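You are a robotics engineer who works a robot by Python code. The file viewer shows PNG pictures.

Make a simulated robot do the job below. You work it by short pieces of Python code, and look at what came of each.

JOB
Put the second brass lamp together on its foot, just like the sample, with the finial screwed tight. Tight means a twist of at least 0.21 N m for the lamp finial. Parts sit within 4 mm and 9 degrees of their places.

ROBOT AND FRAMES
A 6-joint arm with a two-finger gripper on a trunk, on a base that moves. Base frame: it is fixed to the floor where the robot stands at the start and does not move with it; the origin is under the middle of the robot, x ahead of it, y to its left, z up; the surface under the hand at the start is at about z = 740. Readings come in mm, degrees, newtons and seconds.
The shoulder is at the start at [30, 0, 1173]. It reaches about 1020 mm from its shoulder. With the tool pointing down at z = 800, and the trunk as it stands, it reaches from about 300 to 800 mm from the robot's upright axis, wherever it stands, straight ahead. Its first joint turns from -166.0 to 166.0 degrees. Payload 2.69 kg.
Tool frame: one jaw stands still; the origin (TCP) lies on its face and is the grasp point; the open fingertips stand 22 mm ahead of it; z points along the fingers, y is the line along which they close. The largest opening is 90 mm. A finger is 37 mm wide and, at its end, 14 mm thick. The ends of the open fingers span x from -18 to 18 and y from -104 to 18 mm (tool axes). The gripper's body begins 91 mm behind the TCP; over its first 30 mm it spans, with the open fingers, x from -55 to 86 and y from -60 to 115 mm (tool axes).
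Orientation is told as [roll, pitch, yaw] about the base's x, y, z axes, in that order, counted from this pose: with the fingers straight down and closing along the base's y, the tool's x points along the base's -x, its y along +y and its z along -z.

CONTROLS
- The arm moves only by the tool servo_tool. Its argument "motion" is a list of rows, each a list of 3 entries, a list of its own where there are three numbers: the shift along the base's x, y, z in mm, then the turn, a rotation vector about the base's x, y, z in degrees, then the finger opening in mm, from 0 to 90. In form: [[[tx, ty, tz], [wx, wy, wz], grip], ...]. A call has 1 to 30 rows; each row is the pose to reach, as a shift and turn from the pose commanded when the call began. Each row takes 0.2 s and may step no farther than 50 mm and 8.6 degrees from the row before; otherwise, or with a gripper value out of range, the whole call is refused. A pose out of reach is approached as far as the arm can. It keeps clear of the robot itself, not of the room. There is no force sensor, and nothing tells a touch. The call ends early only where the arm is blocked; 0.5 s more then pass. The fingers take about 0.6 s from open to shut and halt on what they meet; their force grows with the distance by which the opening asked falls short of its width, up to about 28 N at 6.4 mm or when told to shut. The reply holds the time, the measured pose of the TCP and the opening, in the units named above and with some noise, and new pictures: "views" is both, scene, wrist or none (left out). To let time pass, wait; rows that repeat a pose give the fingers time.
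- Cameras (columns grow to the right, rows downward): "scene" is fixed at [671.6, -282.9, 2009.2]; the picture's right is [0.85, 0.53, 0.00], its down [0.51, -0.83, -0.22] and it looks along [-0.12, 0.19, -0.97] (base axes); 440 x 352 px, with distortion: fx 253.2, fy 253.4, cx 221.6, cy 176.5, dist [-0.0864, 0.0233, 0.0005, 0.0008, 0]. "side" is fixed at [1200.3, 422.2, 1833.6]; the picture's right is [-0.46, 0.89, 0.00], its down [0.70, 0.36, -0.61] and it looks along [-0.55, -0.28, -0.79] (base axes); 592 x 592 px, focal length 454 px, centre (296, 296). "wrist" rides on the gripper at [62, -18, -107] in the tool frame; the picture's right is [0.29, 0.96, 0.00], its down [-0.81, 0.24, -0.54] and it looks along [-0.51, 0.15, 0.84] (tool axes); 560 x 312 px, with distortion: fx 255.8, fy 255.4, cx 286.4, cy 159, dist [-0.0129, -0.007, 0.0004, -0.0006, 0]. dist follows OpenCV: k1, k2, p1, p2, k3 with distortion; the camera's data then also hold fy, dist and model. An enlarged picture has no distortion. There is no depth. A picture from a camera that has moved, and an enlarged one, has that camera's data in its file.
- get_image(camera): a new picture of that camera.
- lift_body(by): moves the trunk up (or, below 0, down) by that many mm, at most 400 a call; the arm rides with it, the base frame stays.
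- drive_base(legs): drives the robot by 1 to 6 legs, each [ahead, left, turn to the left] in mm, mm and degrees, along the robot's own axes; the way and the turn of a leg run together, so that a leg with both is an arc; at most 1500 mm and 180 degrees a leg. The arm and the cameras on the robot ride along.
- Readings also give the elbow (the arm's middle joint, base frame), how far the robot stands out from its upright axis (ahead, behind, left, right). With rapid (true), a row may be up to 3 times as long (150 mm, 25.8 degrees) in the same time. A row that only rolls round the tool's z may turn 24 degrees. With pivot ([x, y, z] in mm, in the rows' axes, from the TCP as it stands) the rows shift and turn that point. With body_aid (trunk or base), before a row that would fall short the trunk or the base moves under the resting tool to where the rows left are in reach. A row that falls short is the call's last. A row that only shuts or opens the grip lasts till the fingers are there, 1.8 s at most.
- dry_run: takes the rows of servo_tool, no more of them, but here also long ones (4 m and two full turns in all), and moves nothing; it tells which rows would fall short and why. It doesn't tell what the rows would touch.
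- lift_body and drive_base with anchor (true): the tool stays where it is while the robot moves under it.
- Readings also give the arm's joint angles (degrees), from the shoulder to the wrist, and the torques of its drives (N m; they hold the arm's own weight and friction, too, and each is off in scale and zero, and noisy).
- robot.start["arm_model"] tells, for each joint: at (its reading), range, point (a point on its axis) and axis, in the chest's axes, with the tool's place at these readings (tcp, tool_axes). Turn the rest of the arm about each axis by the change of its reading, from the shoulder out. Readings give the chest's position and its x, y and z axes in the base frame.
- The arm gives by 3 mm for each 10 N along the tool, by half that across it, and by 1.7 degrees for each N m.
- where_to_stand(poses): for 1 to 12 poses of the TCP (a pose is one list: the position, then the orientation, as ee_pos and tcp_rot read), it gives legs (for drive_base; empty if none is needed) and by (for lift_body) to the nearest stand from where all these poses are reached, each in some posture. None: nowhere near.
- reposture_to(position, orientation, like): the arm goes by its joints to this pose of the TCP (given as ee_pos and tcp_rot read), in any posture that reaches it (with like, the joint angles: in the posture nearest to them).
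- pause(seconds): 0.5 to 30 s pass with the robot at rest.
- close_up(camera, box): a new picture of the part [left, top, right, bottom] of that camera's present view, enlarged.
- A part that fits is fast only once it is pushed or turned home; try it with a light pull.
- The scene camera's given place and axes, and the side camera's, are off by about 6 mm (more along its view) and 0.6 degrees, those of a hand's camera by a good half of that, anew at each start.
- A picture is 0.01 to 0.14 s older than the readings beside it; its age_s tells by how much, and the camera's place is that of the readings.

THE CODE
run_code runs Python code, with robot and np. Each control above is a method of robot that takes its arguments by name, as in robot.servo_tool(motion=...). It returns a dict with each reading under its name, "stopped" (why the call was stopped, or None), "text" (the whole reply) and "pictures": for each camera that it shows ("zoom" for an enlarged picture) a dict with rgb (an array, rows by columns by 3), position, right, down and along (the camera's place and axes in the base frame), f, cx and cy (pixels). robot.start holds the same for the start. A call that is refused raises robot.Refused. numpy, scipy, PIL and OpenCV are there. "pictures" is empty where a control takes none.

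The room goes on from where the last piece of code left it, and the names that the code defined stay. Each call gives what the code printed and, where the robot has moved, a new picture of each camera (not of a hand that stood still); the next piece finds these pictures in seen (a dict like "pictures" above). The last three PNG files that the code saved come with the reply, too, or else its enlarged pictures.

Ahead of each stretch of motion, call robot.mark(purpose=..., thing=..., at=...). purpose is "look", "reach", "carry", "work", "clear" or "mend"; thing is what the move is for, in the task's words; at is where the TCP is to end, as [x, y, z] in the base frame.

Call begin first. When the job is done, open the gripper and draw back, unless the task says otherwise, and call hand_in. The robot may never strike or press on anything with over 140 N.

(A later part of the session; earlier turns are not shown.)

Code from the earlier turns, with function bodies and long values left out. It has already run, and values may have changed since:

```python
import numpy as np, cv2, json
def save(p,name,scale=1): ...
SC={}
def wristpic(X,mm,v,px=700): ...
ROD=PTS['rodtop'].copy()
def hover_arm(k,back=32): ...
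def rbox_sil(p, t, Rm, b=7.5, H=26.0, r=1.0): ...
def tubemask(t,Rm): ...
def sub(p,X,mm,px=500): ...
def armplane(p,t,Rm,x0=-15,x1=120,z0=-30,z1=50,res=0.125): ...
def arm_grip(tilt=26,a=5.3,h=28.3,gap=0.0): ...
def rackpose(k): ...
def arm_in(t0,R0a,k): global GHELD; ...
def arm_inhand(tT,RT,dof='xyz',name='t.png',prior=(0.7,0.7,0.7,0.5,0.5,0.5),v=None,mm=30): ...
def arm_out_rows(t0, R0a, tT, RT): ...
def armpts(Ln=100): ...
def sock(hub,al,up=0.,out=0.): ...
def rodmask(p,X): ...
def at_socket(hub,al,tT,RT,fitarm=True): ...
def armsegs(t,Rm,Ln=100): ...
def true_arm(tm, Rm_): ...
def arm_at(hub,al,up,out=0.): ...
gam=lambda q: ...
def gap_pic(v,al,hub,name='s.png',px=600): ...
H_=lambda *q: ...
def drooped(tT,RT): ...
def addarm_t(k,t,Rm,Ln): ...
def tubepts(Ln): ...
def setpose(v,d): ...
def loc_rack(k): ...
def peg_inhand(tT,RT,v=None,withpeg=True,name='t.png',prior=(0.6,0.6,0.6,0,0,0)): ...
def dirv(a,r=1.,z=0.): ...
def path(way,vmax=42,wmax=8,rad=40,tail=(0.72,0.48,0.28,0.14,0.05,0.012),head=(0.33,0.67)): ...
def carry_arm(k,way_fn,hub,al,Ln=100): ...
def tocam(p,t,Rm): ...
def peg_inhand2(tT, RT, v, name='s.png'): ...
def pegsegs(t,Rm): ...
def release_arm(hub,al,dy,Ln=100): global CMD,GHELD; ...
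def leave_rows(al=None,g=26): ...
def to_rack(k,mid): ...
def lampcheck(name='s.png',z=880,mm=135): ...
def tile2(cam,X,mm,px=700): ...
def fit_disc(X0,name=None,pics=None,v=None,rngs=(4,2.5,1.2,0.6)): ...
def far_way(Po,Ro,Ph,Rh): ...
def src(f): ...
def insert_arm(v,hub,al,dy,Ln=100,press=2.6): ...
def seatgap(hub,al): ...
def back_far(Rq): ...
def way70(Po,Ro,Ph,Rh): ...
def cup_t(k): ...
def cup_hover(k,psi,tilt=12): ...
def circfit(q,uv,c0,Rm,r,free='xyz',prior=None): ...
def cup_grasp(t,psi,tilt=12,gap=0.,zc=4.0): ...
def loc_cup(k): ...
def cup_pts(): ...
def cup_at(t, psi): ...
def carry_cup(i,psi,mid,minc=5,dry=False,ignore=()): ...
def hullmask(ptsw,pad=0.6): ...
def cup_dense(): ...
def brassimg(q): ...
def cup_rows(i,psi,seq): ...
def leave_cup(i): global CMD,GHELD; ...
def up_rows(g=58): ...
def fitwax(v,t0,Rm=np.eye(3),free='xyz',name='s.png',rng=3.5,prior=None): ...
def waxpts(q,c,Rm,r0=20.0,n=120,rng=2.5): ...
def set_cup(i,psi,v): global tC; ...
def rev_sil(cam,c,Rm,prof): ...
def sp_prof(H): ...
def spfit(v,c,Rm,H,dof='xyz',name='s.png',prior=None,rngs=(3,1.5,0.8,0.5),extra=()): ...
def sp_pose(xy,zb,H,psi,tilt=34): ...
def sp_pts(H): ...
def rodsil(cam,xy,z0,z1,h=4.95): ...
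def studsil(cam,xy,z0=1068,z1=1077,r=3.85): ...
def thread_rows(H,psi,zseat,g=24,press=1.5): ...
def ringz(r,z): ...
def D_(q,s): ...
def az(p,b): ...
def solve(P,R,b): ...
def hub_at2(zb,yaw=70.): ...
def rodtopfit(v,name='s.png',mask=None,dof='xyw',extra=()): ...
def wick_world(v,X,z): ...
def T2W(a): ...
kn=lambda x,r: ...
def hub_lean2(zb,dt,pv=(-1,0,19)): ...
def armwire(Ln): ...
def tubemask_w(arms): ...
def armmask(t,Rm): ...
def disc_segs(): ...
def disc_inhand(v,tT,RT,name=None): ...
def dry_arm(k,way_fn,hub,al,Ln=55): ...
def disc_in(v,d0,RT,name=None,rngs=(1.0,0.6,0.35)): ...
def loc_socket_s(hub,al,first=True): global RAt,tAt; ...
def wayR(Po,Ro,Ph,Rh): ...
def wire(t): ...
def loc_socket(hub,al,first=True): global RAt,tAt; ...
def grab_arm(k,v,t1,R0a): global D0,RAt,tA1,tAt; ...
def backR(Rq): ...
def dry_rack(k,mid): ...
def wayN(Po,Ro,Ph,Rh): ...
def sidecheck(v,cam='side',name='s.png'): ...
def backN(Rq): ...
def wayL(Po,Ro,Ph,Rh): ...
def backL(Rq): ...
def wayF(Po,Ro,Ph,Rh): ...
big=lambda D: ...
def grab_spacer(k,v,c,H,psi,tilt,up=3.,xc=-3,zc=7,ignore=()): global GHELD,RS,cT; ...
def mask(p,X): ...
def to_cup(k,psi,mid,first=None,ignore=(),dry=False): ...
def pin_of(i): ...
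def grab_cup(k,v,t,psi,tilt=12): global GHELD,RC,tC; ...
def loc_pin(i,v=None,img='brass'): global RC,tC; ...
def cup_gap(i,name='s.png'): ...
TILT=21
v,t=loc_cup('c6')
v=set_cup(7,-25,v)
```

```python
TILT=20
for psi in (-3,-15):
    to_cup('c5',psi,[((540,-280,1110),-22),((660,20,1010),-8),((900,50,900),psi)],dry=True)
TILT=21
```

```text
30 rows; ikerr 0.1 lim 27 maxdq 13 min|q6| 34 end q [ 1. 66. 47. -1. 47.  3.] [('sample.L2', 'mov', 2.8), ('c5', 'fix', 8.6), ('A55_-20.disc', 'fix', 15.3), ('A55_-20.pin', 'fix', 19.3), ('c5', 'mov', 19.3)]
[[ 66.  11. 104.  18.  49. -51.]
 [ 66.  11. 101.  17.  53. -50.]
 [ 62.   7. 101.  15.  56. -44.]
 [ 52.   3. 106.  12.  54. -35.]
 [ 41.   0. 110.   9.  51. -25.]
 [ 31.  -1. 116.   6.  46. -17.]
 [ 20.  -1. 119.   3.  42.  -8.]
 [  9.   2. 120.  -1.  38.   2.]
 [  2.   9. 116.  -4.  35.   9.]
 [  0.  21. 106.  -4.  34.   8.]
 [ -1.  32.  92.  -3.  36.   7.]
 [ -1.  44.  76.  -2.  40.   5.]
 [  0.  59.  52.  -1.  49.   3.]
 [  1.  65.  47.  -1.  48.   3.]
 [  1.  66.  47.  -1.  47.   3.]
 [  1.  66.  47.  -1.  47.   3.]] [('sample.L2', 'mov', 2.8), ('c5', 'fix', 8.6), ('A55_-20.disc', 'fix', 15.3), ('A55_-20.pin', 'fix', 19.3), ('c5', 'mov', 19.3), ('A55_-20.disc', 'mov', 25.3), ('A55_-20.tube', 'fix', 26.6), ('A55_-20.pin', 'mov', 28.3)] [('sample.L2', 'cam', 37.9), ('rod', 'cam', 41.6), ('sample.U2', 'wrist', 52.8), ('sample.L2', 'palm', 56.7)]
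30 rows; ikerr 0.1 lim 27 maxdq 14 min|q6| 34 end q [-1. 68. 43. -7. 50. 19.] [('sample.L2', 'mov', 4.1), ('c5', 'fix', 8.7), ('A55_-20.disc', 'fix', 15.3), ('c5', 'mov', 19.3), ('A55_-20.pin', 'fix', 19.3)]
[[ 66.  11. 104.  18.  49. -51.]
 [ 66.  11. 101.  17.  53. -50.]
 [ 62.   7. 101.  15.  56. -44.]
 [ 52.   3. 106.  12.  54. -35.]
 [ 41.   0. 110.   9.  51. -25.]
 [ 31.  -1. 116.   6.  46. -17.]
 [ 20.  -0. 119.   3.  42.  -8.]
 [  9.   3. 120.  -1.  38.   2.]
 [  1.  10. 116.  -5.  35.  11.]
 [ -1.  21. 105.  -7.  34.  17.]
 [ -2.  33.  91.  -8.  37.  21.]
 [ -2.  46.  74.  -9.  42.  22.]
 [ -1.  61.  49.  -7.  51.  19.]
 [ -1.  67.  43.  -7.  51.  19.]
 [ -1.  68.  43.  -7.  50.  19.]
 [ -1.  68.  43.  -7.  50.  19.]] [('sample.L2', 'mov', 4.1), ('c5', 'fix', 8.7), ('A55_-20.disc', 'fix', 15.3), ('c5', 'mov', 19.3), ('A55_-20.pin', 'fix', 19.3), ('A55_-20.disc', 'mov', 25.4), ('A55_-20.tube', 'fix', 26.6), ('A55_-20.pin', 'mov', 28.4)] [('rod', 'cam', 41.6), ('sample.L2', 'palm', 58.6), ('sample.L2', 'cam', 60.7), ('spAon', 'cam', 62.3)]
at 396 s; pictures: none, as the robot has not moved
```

```python
for k in SC:
    if k.startswith('sample.L') or k.startswith('sample.U'): print(k,SC[k])
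TILT=20
for psi in (-10,):
    to_cup('c5',psi,[((540,-270,1115),-22),((690,45,1060),-10),((935,55,975),psi)],dry=True)
TILT=21
```

```text
sample.L1 ('c', array([ 684.6 , -189.39]), 24, np.float64(880.5864911835021), np.float64(932.5864911835021))
sample.L2 ('c', array([813.86, -61.9 ]), 24, np.float64(880.5886080762194), np.float64(932.5886080762194))
sample.L3 ('c', array([ 941.47, -191.23]), 24, np.float64(880.5886080763831), np.float64(932.5886080763831))
sample.L4 ('c', array([ 812.17, -318.78]), 24, np.float64(880.5907249663258), np.float64(932.5907249663258))
sample.U1 ('c', array([ 729.54, -189.9 ]), 24, np.float64(1007.2051162639), np.float64(1059.2051162639))
sample.U2 ('c', array([ 813.39, -107.14]), 24, np.float64(1007.2118959332495), np.float64(1059.2118959332495))
sample.U3 ('c', array([ 896.21, -190.97]), 24, np.float64(1007.2053981445433), np.float64(1059.2053981445433))
sample.U4 ('c', array([ 812.32, -273.66]), 24, np.float64(1007.2123614256902), np.float64(1059.2123614256902))
31 rows; ikerr 0.1 lim 33 maxdq 9 min|q6| 44 end q [-0. 67. 45. -5. 48. 12.] [('c5', 'fix', 8.6), ('A55_-20.disc', 'fix', 15.3), ('c5', 'mov', 19.3), ('A55_-20.pin', 'fix', 19.3), ('A55_-20.disc', 'mov', 25.3)]
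[[ 66.  11. 104.  18.  49. -51.]
 [ 66.  11. 101.  17.  53. -50.]
 [ 62.   7. 101.  15.  56. -44.]
 [ 52.   2. 106.  12.  54. -35.]
 [ 41.  -0. 110.   9.  52. -24.]
 [ 30.  -2. 113.   5.  49. -14.]
 [ 18.  -1. 114.   1.  47.  -4.]
 [  7.   2. 113.  -3.  45.   7.]
 [ -1.   8. 108.  -5.  44.  14.]
 [ -2.  19.  98.  -6.  44.  16.]
 [ -2.  31.  83.  -6.  47.  15.]
 [ -2.  43.  66.  -5.  51.  15.]
 [ -1.  55.  53.  -5.  52.  13.]
 [ -0.  64.  45.  -4.  52.  12.]
 [ -0.  66.  45.  -4.  49.  12.]
 [ -0.  67.  45.  -5.  48.  12.]] [('c5', 'fix', 8.6), ('A55_-20.disc', 'fix', 15.3), ('c5', 'mov', 19.3), ('A55_-20.pin', 'fix', 19.3), ('A55_-20.disc', 'mov', 25.3), ('A55_-20.tube', 'fix', 26.6), ('A55_-20.pin', 'mov', 28.3), ('A55_-20.tube', 'mov', 34.5)] [('rod', 'cam', 41.6), ('sample.L2', 'cam', 58.8), ('spAon', 'cam', 62.3), ('rod', 'palm', 65.0)]
at 396 s; pictures: none, as the robot has not moved
```

```python
leave_cup(7)
TILT=20
mid=[((545,-270,1113),-22),((700,25,1060),-10),((940,45,972),-10)]
to_cup('c5',-10,mid,dry=True)
to_cup('c5',-10,mid,ignore=[('cup7','fix')])
v,t=loc_cup('c5')
```

```text
31 rows; ikerr 0.0 lim 34 maxdq 9 min|q6| 44 end q [-0. 67. 45. -5. 48. 12.] [('cup7', 'fix', 0.1), ('cup7', 'mov', 8.6), ('c5', 'fix', 8.6), ('A55_-20.disc', 'fix', 15.8), ('c5', 'mov', 19.3)]
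[[ 66.  12. 104.  18.  49. -51.]
 [ 66.  11. 101.  17.  53. -50.]
 [ 62.   7. 100.  15.  57. -44.]
 [ 52.   3. 105.  12.  54. -35.]
 [ 42.   0. 109.   9.  52. -25.]
 [ 31.  -1. 112.   6.  50. -15.]
 [ 20.   0. 113.   2.  47.  -5.]
 [ 10.   3. 111.  -2.  45.   4.]
 [  2.   9. 107.  -4.  45.  11.]
 [ -1.  20.  96.  -5.  45.  13.]
 [ -1.  31.  82.  -5.  47.  14.]
 [ -1.  44.  65.  -5.  52.  14.]
 [ -1.  55.  53.  -5.  52.  13.]
 [ -0.  64.  45.  -4.  52.  12.]
 [ -0.  66.  45.  -4.  49.  12.]
 [ -0.  67.  45.  -5.  48.  12.]] [('cup7', 'fix', 0.1), ('cup7', 'mov', 8.6), ('c5', 'fix', 8.6), ('A55_-20.disc', 'fix', 15.8), ('c5', 'mov', 19.3), ('A55_-20.pin', 'fix', 19.4), ('A55_-20.tube', 'fix', 27.1), ('A55_-20.disc', 'mov', 28.6)] [('rod', 'cam', 42.5), ('sample.L2', 'cam', 58.8), ('spAon', 'cam', 63.1), ('rod', 'palm', 65.8)]
31 rows; ikerr 0.0 lim 34 maxdq 9 min|q6| 44 end q [-0. 67. 45. -5. 48. 12.] [('cup7', 'fix', 0.1), ('cup7', 'mov', 8.6), ('c5', 'fix', 8.6), ('A55_-20.disc', 'fix', 15.8), ('c5', 'mov', 19.3)]
t 405.3 pos [1000.33   27.39  807.15] err [ 1.5  0.4 -0.7] [-0.12 -0.09  0.16] ee-cam [-0.2  0.1 -0.8] grip 57.0 q [-0.2 65.5 47.9 -4.9 46.6 12.7] tau [-0.16, -35.1, 0.53, -11.3, -0.3, -0.58, 0.24] stopped None
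wax n 120 med 0.04 moved [-0.49  0.95  1.46] axis [0. 0.]
true-cmd [ 1.4   0.41 -2.6 ]
at 405 s; pictures: scene, wrist, side, s.png
```

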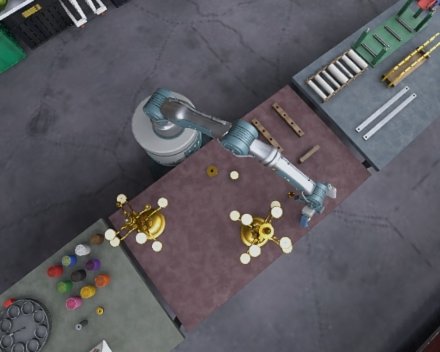

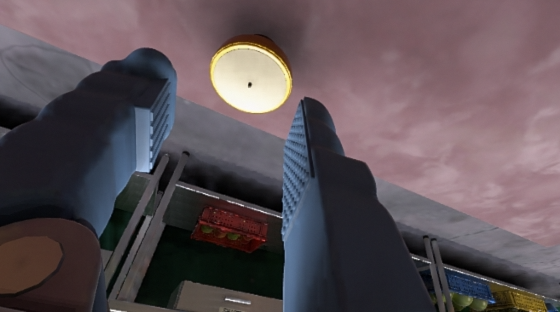

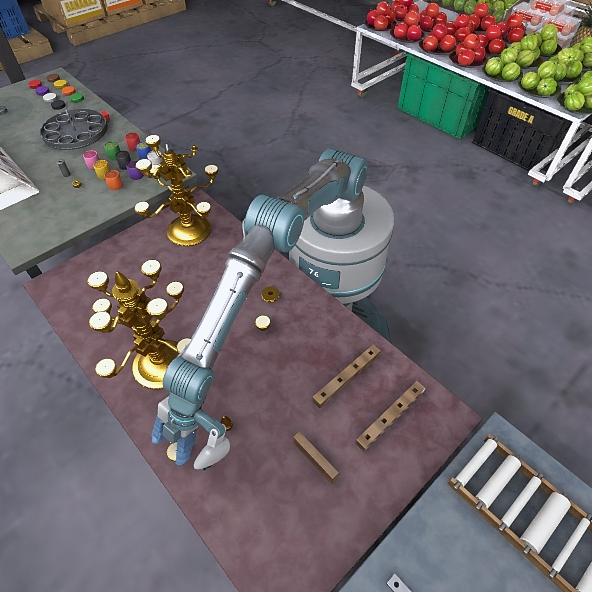

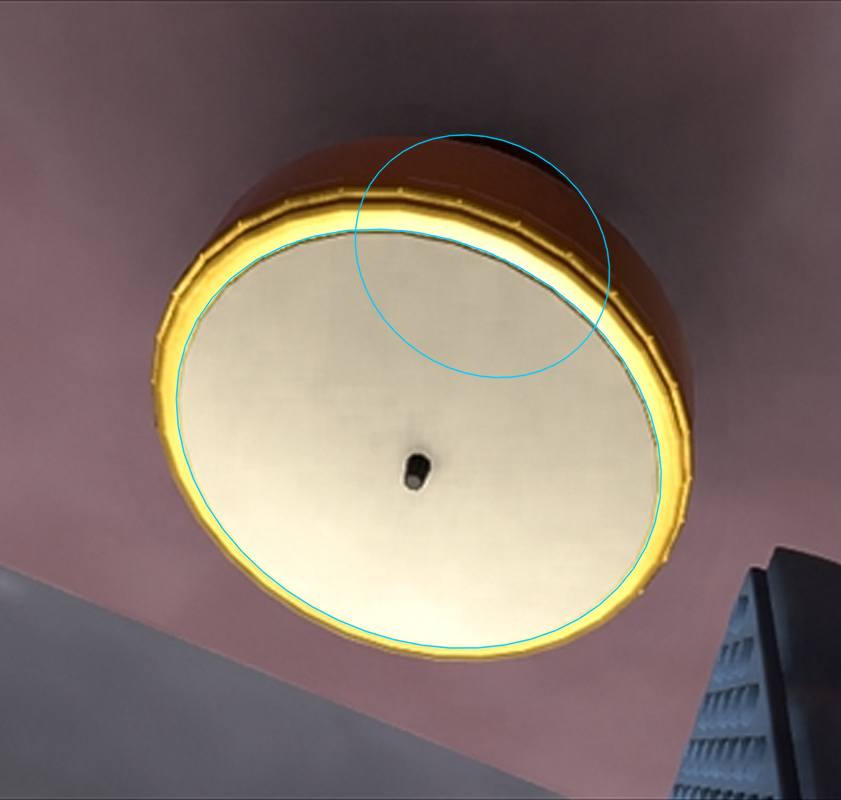

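```python
v=grab_cup('c5',v,t,-10,TILT)
carry_cup(5,-20,[((935,48,985),-10),((690,25,1075),-10),((330,-290,1112),-20)],dry=True)
```

```text
7 rows; ikerr 0.0 lim 45 maxdq 1 min|q6| 44 end q [ 0. 68. 47. -4. 44. 12.] [('table', 'fix', 5.2), ('table', 'mov', 8.7), ('fin', 'cam', 32.0), ('sample.L2', 'cam', 58.0), ('sample.L2', 'wrist', 61.0)]
t 407.4 pos [996.35  24.81 773.67] err [-1.3  0.8  1.8] [-0.1   0.19  0.04] ee-cam [-0.9  1.2  0.4] grip 42.6 q [ 0.  67.4 49.1 -5.  43.7 12.8] tau [0.01, -33.24, 0.45, -10.41, -0.25, -0.47, 0.25] stopped None
wax n 120 med 0.05 moved [0.58 2.3  0.86] axis [0. 0.]
wax n 120 med 0.03 moved [ 0.62 -0.12 -0.37] axis [-0.41  0.12]
rim centre in tool [ -1.59 -21.17   5.86]
32 rows; ikerr 0.0 lim 21 maxdq 8 min|q6| 44 end q [ 86.   0. 114.  21.  59. -76.] [('table', 'held', 8.5), ('A55_160.pin', 'held', 10.5), ('table', 'fix', 14.7), ('A55_160.disc', 'held', 17.0), ('table', 'mov', 18.3)]
[[  0.  67.  49.  -5.  44.  13.]
 [  0.  66.  48.  -4.  46.  12.]
 [ -0.  57.  54.  -5.  49.  13.]
 [ -1.  48.  61.  -5.  52.  13.]
 [ -1.  36.  73.  -5.  51.  14.]
 [ -1.  24.  89.  -5.  47.  13.]
 [  0.  12. 102.  -4.  46.  12.]
 [  4.   2. 112.  -3.  46.   8.]
 [ 13.  -6. 119.   0.  47.  -1.]
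 [ 25. -12. 124.   5.  48. -13.]
 [ 39. -16. 126.  10.  52. -29.]
 [ 56. -17. 126.  15.  56. -45.]
 [ 71. -14. 123.  18.  60. -59.]
 [ 82.  -6. 117.  20.  62. -70.]
 [ 86.  -1. 113.  21.  62. -75.]
 [ 86.  -0. 114.  21.  59. -76.]
 [ 86.   0. 114.  21.  59. -76.]] [('table', 'held', 8.5), ('A55_160.pin', 'held', 10.5), ('table', 'fix', 14.7), ('A55_160.disc', 'held', 17.0), ('table', 'mov', 18.3), ('A55_160.pin', 'fix', 24.4), ('A55_160.tube', 'held', 27.0), ('A55_160.disc', 'fix', 27.1), ('A55_160.pin', 'mov', 32.9), ('A55_160.disc', 'mov', 35.1)]
at 407 s; pictures: scene, wrist, side, t.png
```

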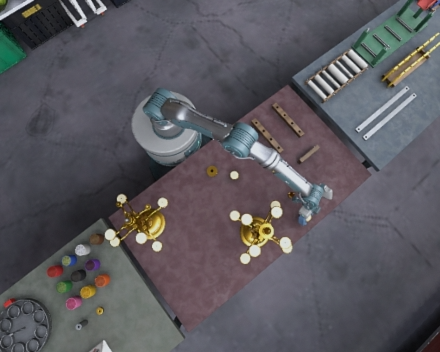

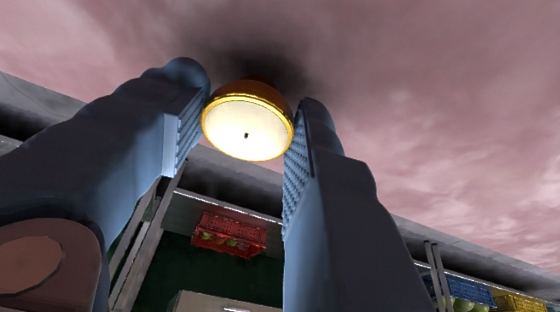

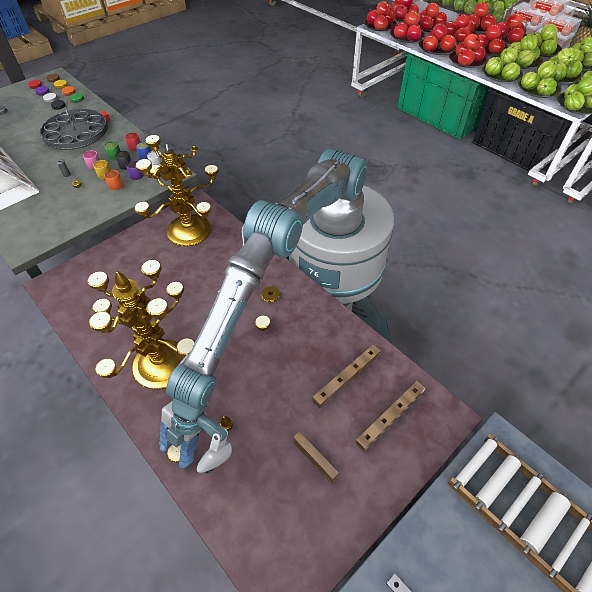

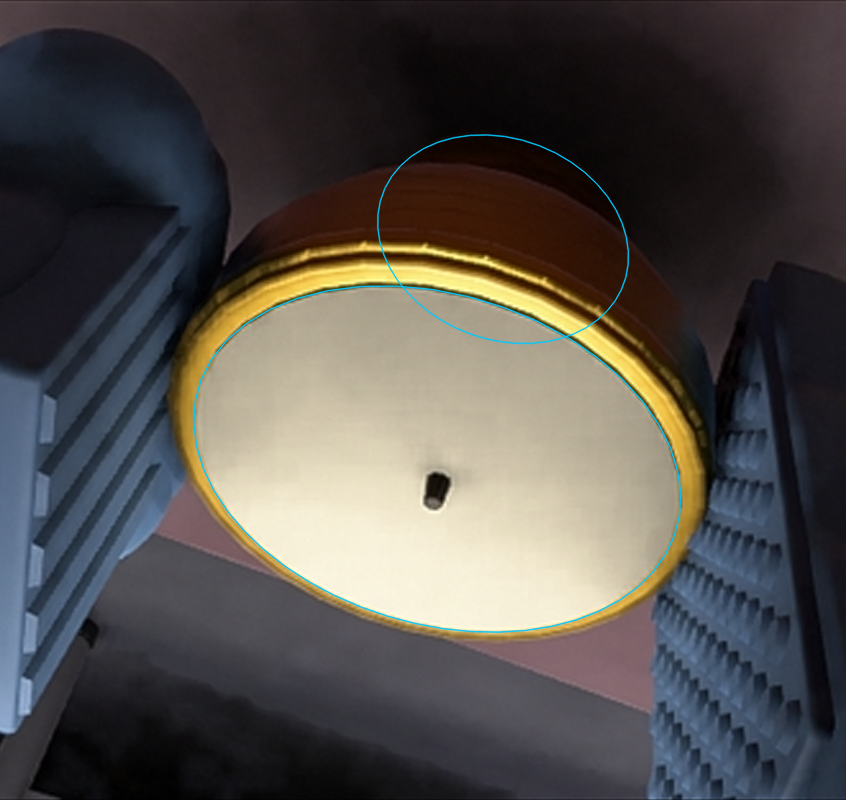

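```python
pd=path.__defaults__;path.__defaults__=(47,)+pd[1:]
try:
    carry_cup(5,-20,[((935,48,985),-10),((690,25,1075),-10),((330,-290,1112),-20)])
finally: path.__defaults__=pd
v=loc_pin(5)
```

```text
30 rows; ikerr 0.0 lim 21 maxdq 9 min|q6| 44 end q [ 86.   0. 114.  21.  59. -76.] [('table', 'held', 9.2), ('A55_160.pin', 'held', 10.5), ('table', 'fix', 15.4), ('A55_160.disc', 'held', 17.0), ('table', 'mov', 19.0)]
t 414.4 pos [ 277.62 -380.41 1078.64] err [ 1.9 -1.4  2.7] [ 0.08 -0.01  0.03] ee-cam [-0.8  0.7 -2.5] grip 42.6 q [ 85.5  -0.8 115.   21.2  59.  -75.6] tau [0.43, -12.43, 0.63, -10.78, 0.34, -0.19, 0.17] stopped None
wax n 120 med 0.16 moved [-1.18  0.5   1.56] axis [ 0.04 -0.17]
wax n 120 med 0.10 moved [ 1.61 -0.67 -0.74] axis [-1.26  0.39]
edgefit [ 272.57 -400.71 1024.1 ] [161.14   1.7    0.  ] moved [-0.27  0.13  0.4 ] n [75] med 0.10 sd [0.64 0.29 1.18]
xy fit [ 1.14 -0.73  0.  ] xyz fit [ 0.86 -0.61  0.4 ]
cup bottom - seat [-0.11 -0.03 21.05] true-cmd [ 0.49 -0.37  1.33]
at 414 s; pictures: scene, wrist, side, s.png
```

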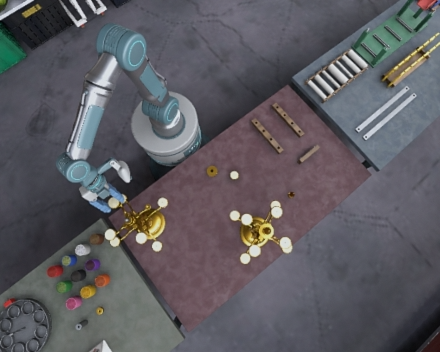

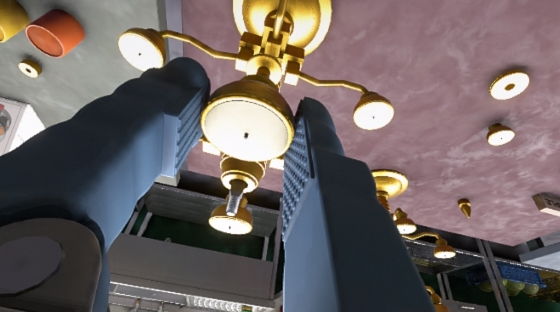

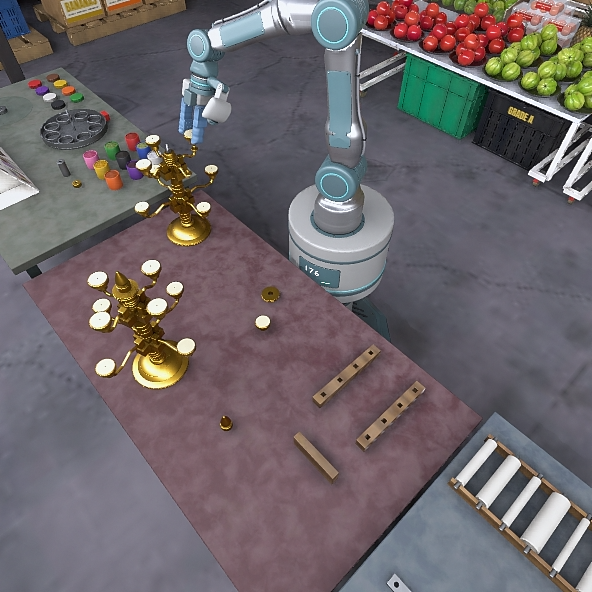

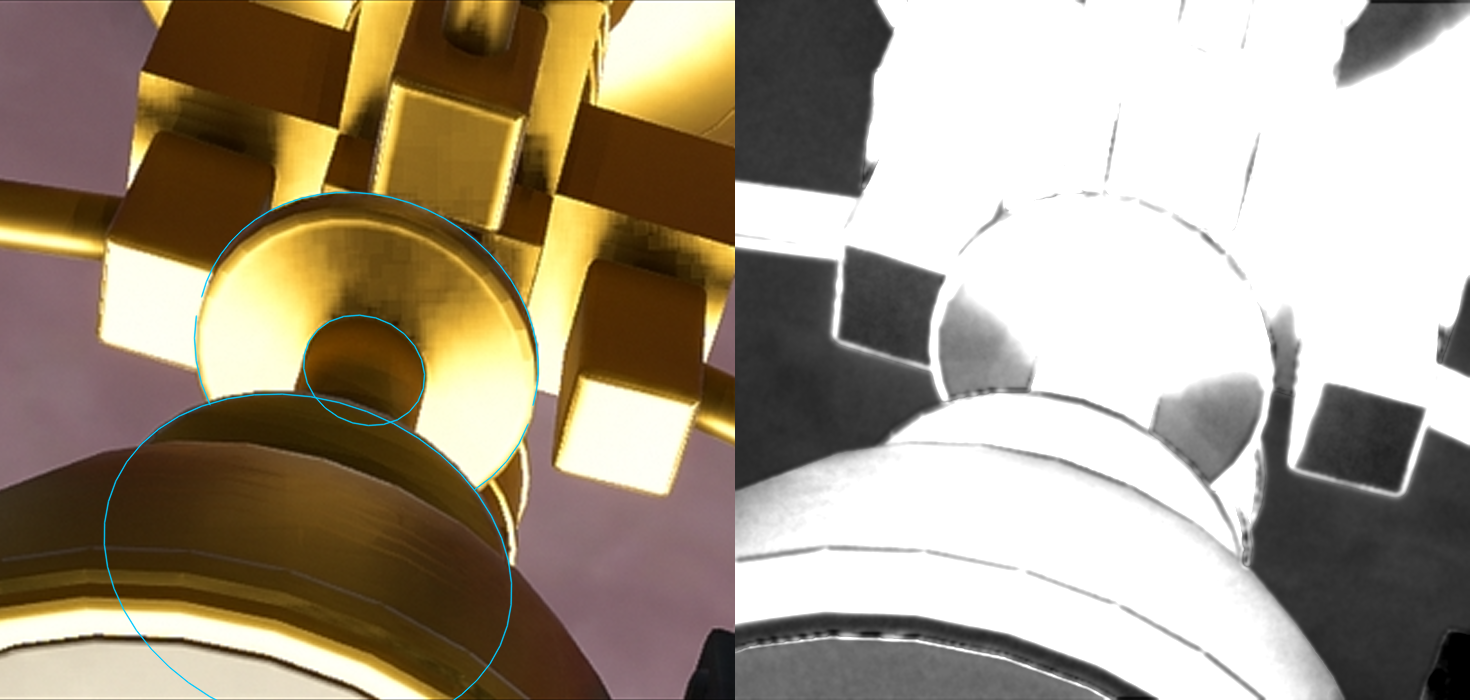

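```python
vA=v
qrodA=wristpic(ROD-[0,0,14],26,v,800);qcapA=wristpic(np.array([473,-38.6,748]),45,v,700)
save(np.hstack([cv2.resize(np.asarray(q['rgb']),(700,700)) for q in (qrodA,qcapA)]),'t.png')
v=set_cup(5,-20,v)
```

```text
t 416.4 pos [ 275.89 -379.61 1056.76] err [ 0.  -0.5  2.2] [-0.49 -0.36  0.03] ee-cam [-0.3  0.9 -1.5] grip 42.6 q [ 85.7   0.  117.7  22.5  55.3 -77.7] tau [-0.15, -9.38, 0.61, -9.23, 0.02, -0.18, 0.25] stopped None
by readings [-0.3  -0.18  0.04]
at 416 s; pictures: scene, wrist, side, t.png, s.png
```

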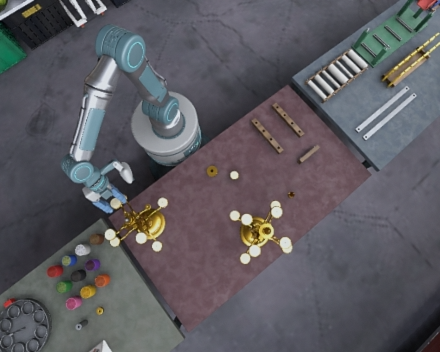

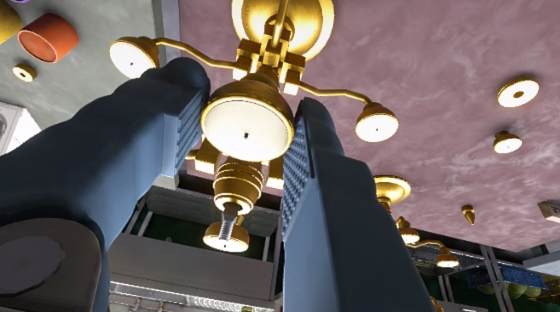

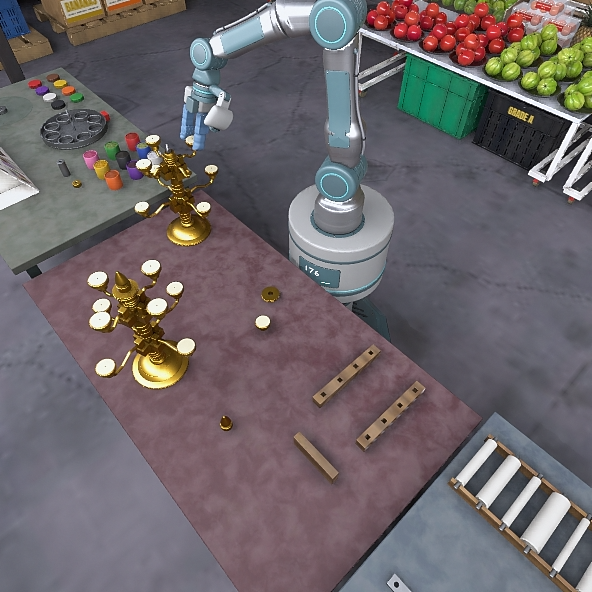

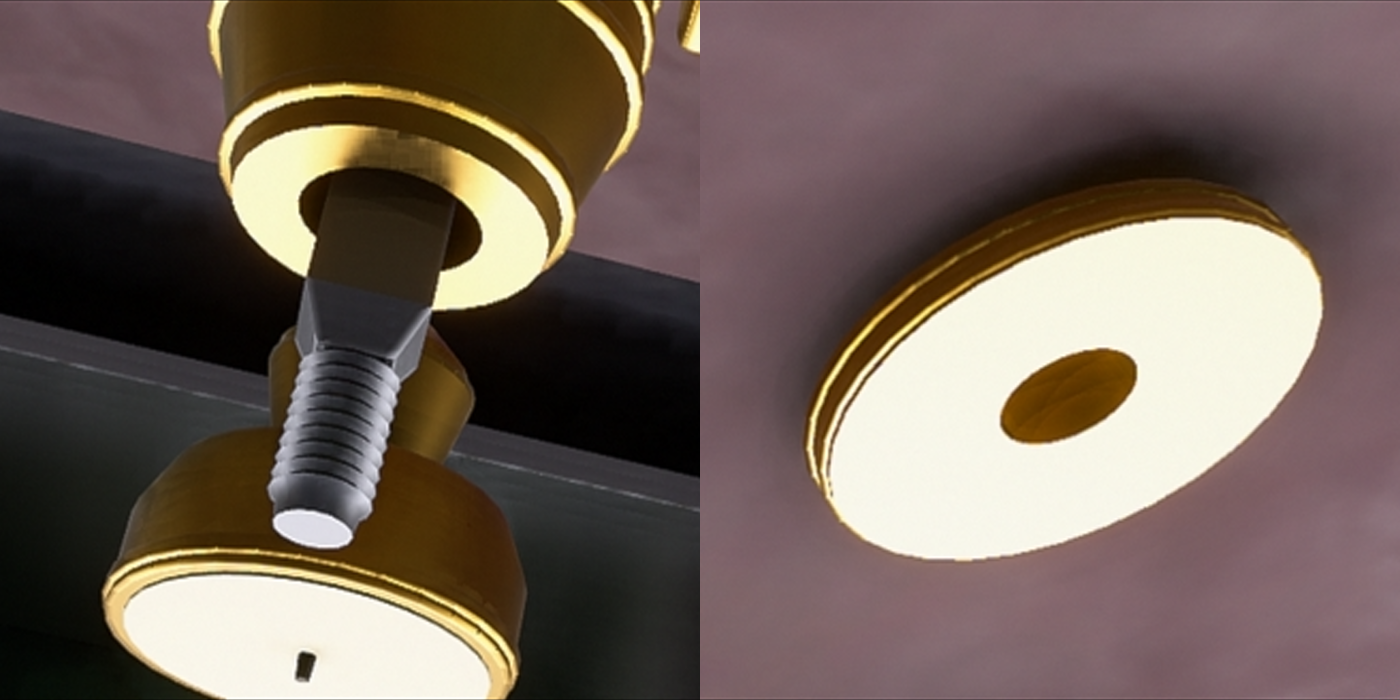

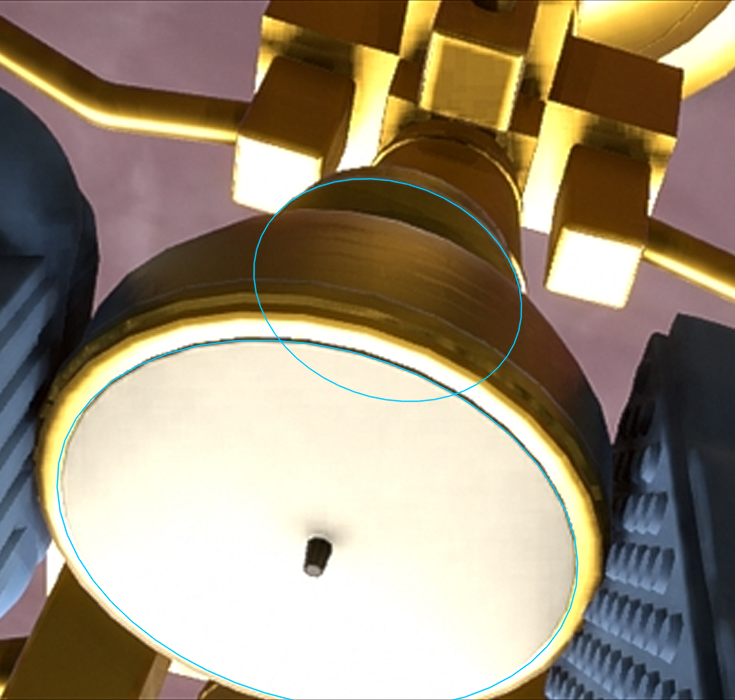

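```python
vB=v;qrodB=wristpic(ROD-[0,0,14],26,v,800);save(qrodB['rgb'],'t.png')
TILT=12
to_cup('c3',-70,[((370,-270,1115),-35),((550,-70,960),-62)],dry=True)
TILT=20
```

```text
23 rows; ikerr 0.1 lim 16 maxdq 13 min|q6| 26 end q [ -2.  27. 126. -27.  26.  96.] [('c3', 'fix', 10.7), ('A55_160.disc', 'fix', 16.1), ('A55_160.pin', 'fix', 18.7), ('c3', 'mov', 20.8), ('A55_160.disc', 'mov', 27.3)]
[[ 86.   0. 118.  22.  55. -78.]
 [ 85.  -1. 115.  21.  59. -75.]
 [ 79.  -6. 114.  16.  62. -62.]
 [ 64. -11. 119.   8.  61. -35.]
 [ 50. -12. 124.   2.  57. -11.]
 [ 36. -10. 129.  -3.  50.  14.]
 [ 22.  -5. 131.  -9.  44.  38.]
 [ 11.   3. 130. -14.  40.  61.]
 [  3.  13. 128. -19.  35.  79.]
 [ -2.  22. 125. -23.  31.  91.]
 [ -2.  26. 126. -26.  27.  95.]
 [ -2.  27. 126. -27.  26.  96.]] [('c3', 'fix', 10.7), ('A55_160.disc', 'fix', 16.1), ('A55_160.pin', 'fix', 18.7), ('c3', 'mov', 20.8), ('A55_160.disc', 'mov', 27.3), ('A55_160.tube', 'fix', 28.5), ('A55_160.pin', 'mov', 29.6), ('A55_160.blk', 'fix', 36.6)] [('sample.L2', 'mount', 89.7), ('rod', 'palm', 104.8), ('sample.yl', 'mount', 109.2), ('A55_160.pin', 'palm', 113.5)]
at 416 s; pictures: t.png
```

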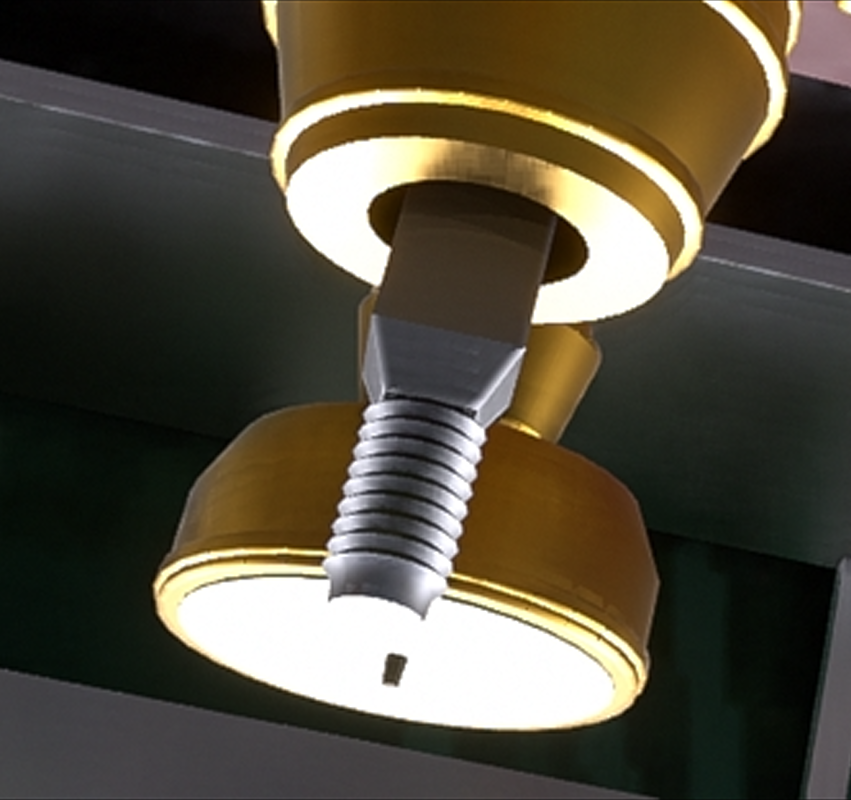

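```python
leave_cup(5)
TILT=12
to_cup('c3',-70,[((370,-270,1115),-35),((550,-70,960),-62)],ignore=[('cup5','fix')])
v,t=loc_cup('c3')
```

```text
23 rows; ikerr 0.1 lim 16 maxdq 13 min|q6| 26 end q [ -2.  27. 126. -27.  26.  96.] [('cup5', 'fix', 0.1), ('cup5', 'mov', 8.5), ('c3', 'fix', 10.7), ('A55_160.disc', 'fix', 16.8), ('A55_160.pin', 'fix', 18.9)]
t 422.2 pos [607.95   7.64 806.42] err [-0.6 -0.6 -1.6] [-0.31  0.2  -0.01] ee-cam [ 1.3  1.1 -0.7] grip 58.7 q [ -2.2  26.8 126.8 -28.2  25.4  97.6] tau [0.07, -19.63, 0.68, -5.91, -0.33, -0.05, 0.1] stopped None
wax n 120 med 0.04 moved [ 0.36 -0.42  0.03] axis [0. 0.]
true-cmd [ 0.1  -0.08 -1.99]
at 422 s; pictures: scene, wrist, side, s.png
```

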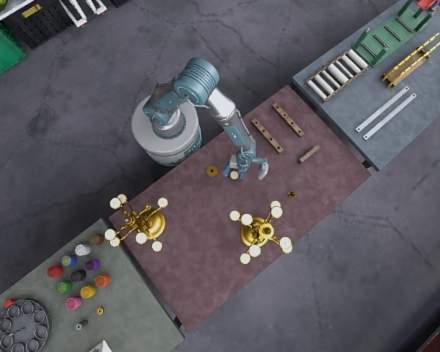

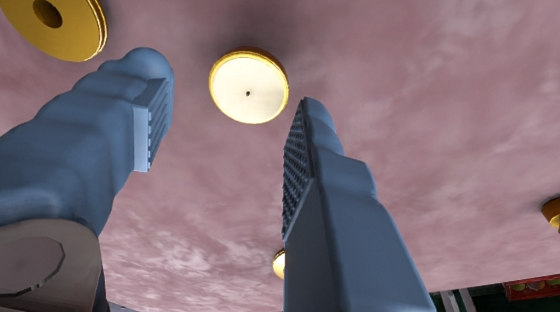

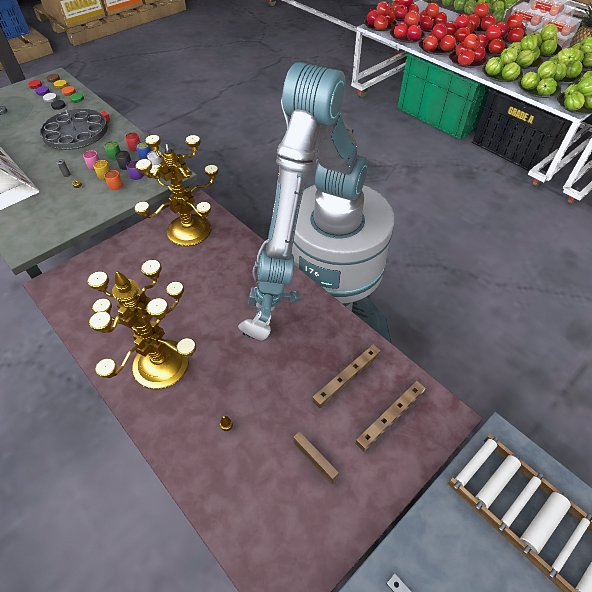

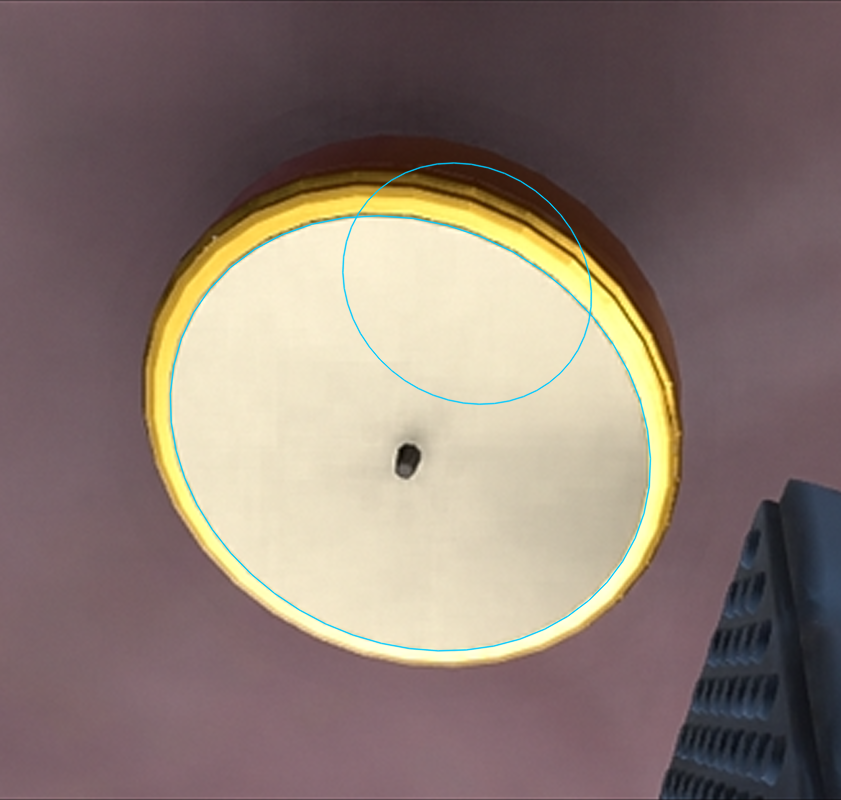

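```python
vC=v;qcapC=wristpic(np.array([473,-38.6,748]),45,v,800);save(qcapC['rgb'],'u.png')
v=grab_cup('c3',v,t,-70,TILT)
for psi in (-100,-110):
  carry_cup(6,psi,[((545,-90,960),-78),((440,-270,1108),-95)],dry=True)
```

```text
7 rows; ikerr 0.0 lim 20 maxdq 2 min|q6| 21 end q [ -1.  31. 127. -34.  21. 103.] [('table', 'fix', 7.0), ('table', 'mov', 10.6), ('cap', 'mov', 43.7), ('sample.L2', 'mount', 89.6), ('table', 'cam', 103.5)]
t 425.0 pos [604.89   7.11 772.41] err [-0.2  0.7  0.4] [ 0.19 -0.32  0.07] ee-cam [ 0.3  2.  -0.7] grip 42.7 q [ -1.9  30.9 127.9 -34.2  20.3 103.8] tau [1.13, -19.79, 0.66, -5.13, -0.4, -0.1, 0.08] stopped None
wax n 120 med 0.05 moved [1.5  1.45 0.58] axis [0. 0.]
wax n 120 med 0.05 moved [-0.18 -0.12 -0.07] axis [0.51 0.1 ]
rim centre in tool [ -0.8  -21.11   3.49]
21 rows; ikerr 0.0 lim 18 maxdq 5 min|q6| 20 end q [ 56.   3. 110.  -9.  58.  49.] [('table', 'held', 8.0), ('A55_70.pin', 'held', 10.5), ('table', 'fix', 14.3), ('A55_70.disc', 'held', 17.0), ('table', 'mov', 17.6)]
[[ -2.  31. 128. -34.  20. 104.]
 [ -2.  28. 128. -29.  23.  98.]
 [  2.  19. 129. -22.  30.  89.]
 [  8.  10. 129. -18.  38.  81.]
 [ 16.   2. 128. -15.  46.  73.]
 [ 26.  -2. 124. -13.  52.  67.]
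 [ 35.  -4. 119. -11.  59.  60.]
 [ 45.  -3. 113. -10.  63.  54.]
 [ 54.   1. 109.  -9.  62.  49.]
 [ 56.   2. 110.  -9.  60.  48.]
 [ 56.   3. 110.  -9.  59.  49.]] [('table', 'held', 8.0), ('A55_70.pin', 'held', 10.5), ('table', 'fix', 14.3), ('A55_70.disc', 'held', 17.0), ('table', 'mov', 17.6), ('A55_70.pin', 'fix', 24.0), ('A55_70.tube', 'held', 27.0), ('A55_70.disc', 'fix', 27.4), ('A55_70.pin', 'mov', 32.0), ('A55_70.disc', 'mov', 34.7)]
21 rows; ikerr 0.0 lim 18 maxdq 5 min|q6| 20 end q [ 55.   4. 109. -11.  60.  60.] [('table', 'held', 8.0), ('A55_70.pin', 'held', 10.5), ('table', 'fix', 14.4), ('A55_70.disc', 'held', 17.0), ('table', 'mov', 17.7)]
[[ -2.  31. 128. -34.  20. 104.]
 [ -2.  28. 128. -29.  23.  98.]
 [  2.  19. 129. -22.  30.  89.]
 [  9.   9. 129. -18.  38.  81.]
 [ 16.   2. 127. -15.  46.  73.]
 [ 26.  -2. 124. -13.  52.  66.]
 [ 36.  -4. 119. -11.  59.  60.]
 [ 45.  -3. 112. -10.  64.  56.]
 [ 53.   2. 108. -10.  64.  58.]
 [ 55.   4. 108. -11.  62.  59.]
 [ 55.   4. 109. -11.  60.  60.]] [('table', 'held', 8.0), ('A55_70.pin', 'held', 10.5), ('table', 'fix', 14.4), ('A55_70.disc', 'held', 17.0), ('table', 'mov', 17.7), ('A55_70.pin', 'fix', 23.8), ('A55_70.tube', 'held', 27.0), ('A55_70.disc', 'fix', 27.3), ('A55_70.pin', 'mov', 32.1), ('A55_70.disc', 'mov', 34.8)]
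at 425 s; pictures: scene, wrist, side, u.png, t.png
```

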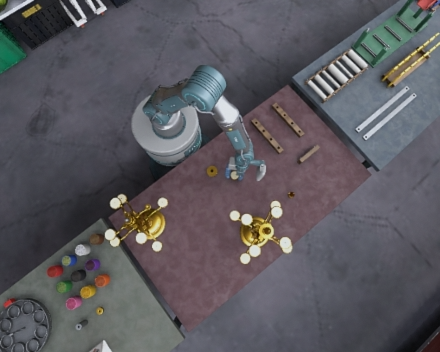

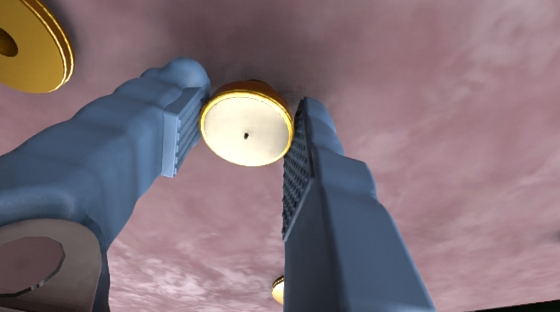

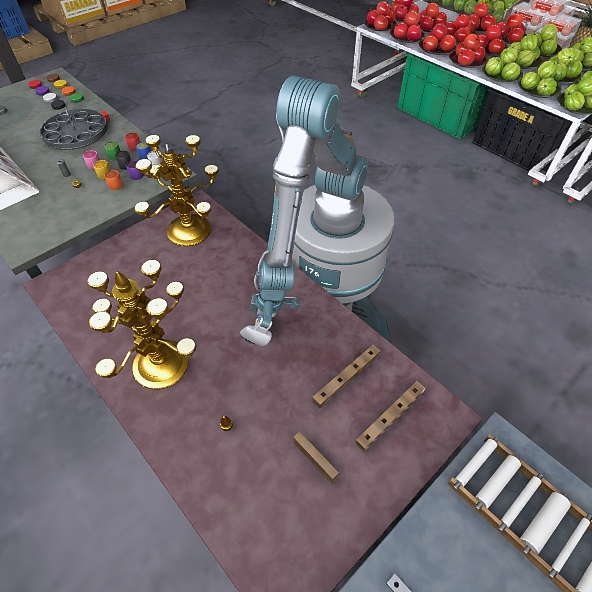

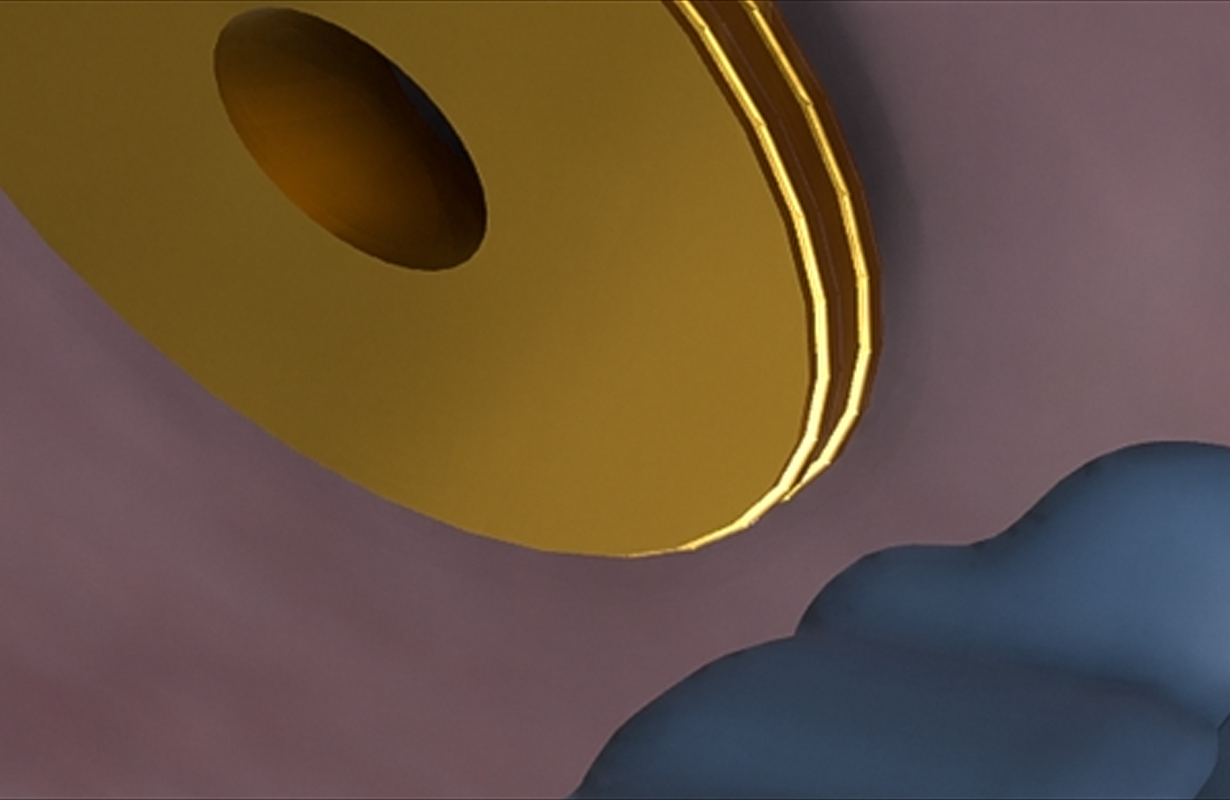

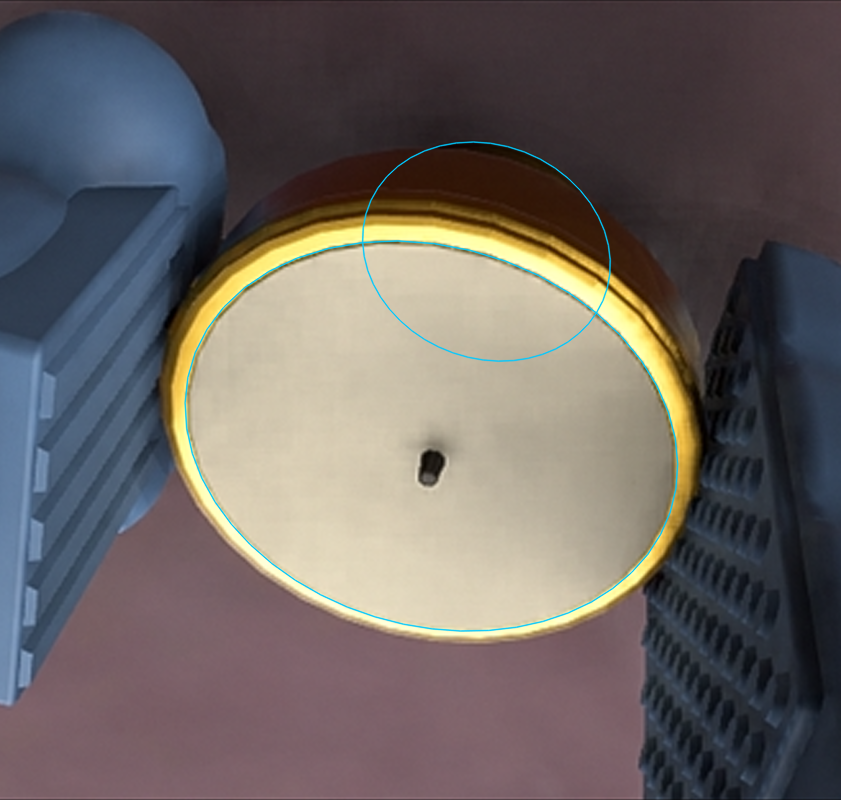

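```python
vD=v;qcapD=wristpic(np.array([480,-38.6,748]),40,v,800);save(qcapD['rgb'],'u.png')
carry_cup(6,-100,[((545,-90,960),-78),((440,-270,1108),-95)])
v=loc_pin(6)
```

```text
21 rows; ikerr 0.0 lim 18 maxdq 5 min|q6| 20 end q [ 56.   3. 110.  -9.  58.  49.] [('table', 'held', 8.0), ('A55_70.pin', 'held', 10.5), ('table', 'fix', 14.3), ('A55_70.disc', 'held', 17.0), ('table', 'mov', 17.6)]
t 430.3 pos [ 398.11 -351.75 1074.75] err [-1.3 -1.8  0.4] [0.13 0.33 0.15] ee-cam [ 0.5  1.7 -0.8] grip 42.7 q [ 55.2   2.2 110.6  -9.6  58.9  48.9] tau [0.48, -13.58, 0.97, -11.76, -0.43, -0.3, 0.19] stopped None
wax n 103 med 0.04 moved [ 0.1  -0.21 -0.1 ] axis [ 0.28 -0.09]
wax n 104 med 0.03 moved [-0.27 -0.4  -0.32] axis [0.67 0.22]
edgefit [ 377.14 -349.05 1019.17] [71.14  1.7   0.  ] moved [-0.54 -1.86 -4.53] n [47] med 0.03 sd [0.14 0.6  1.4 ]
xy fit [-0.67  0.58  0.  ] xyz fit [-1.21 -1.29 -4.53]
cup bottom - seat [-0.25 -1.4  20.57] true-cmd [-0.14 -1.3   1.51]
at 430 s; pictures: scene, wrist, side, u.png, s.png
```

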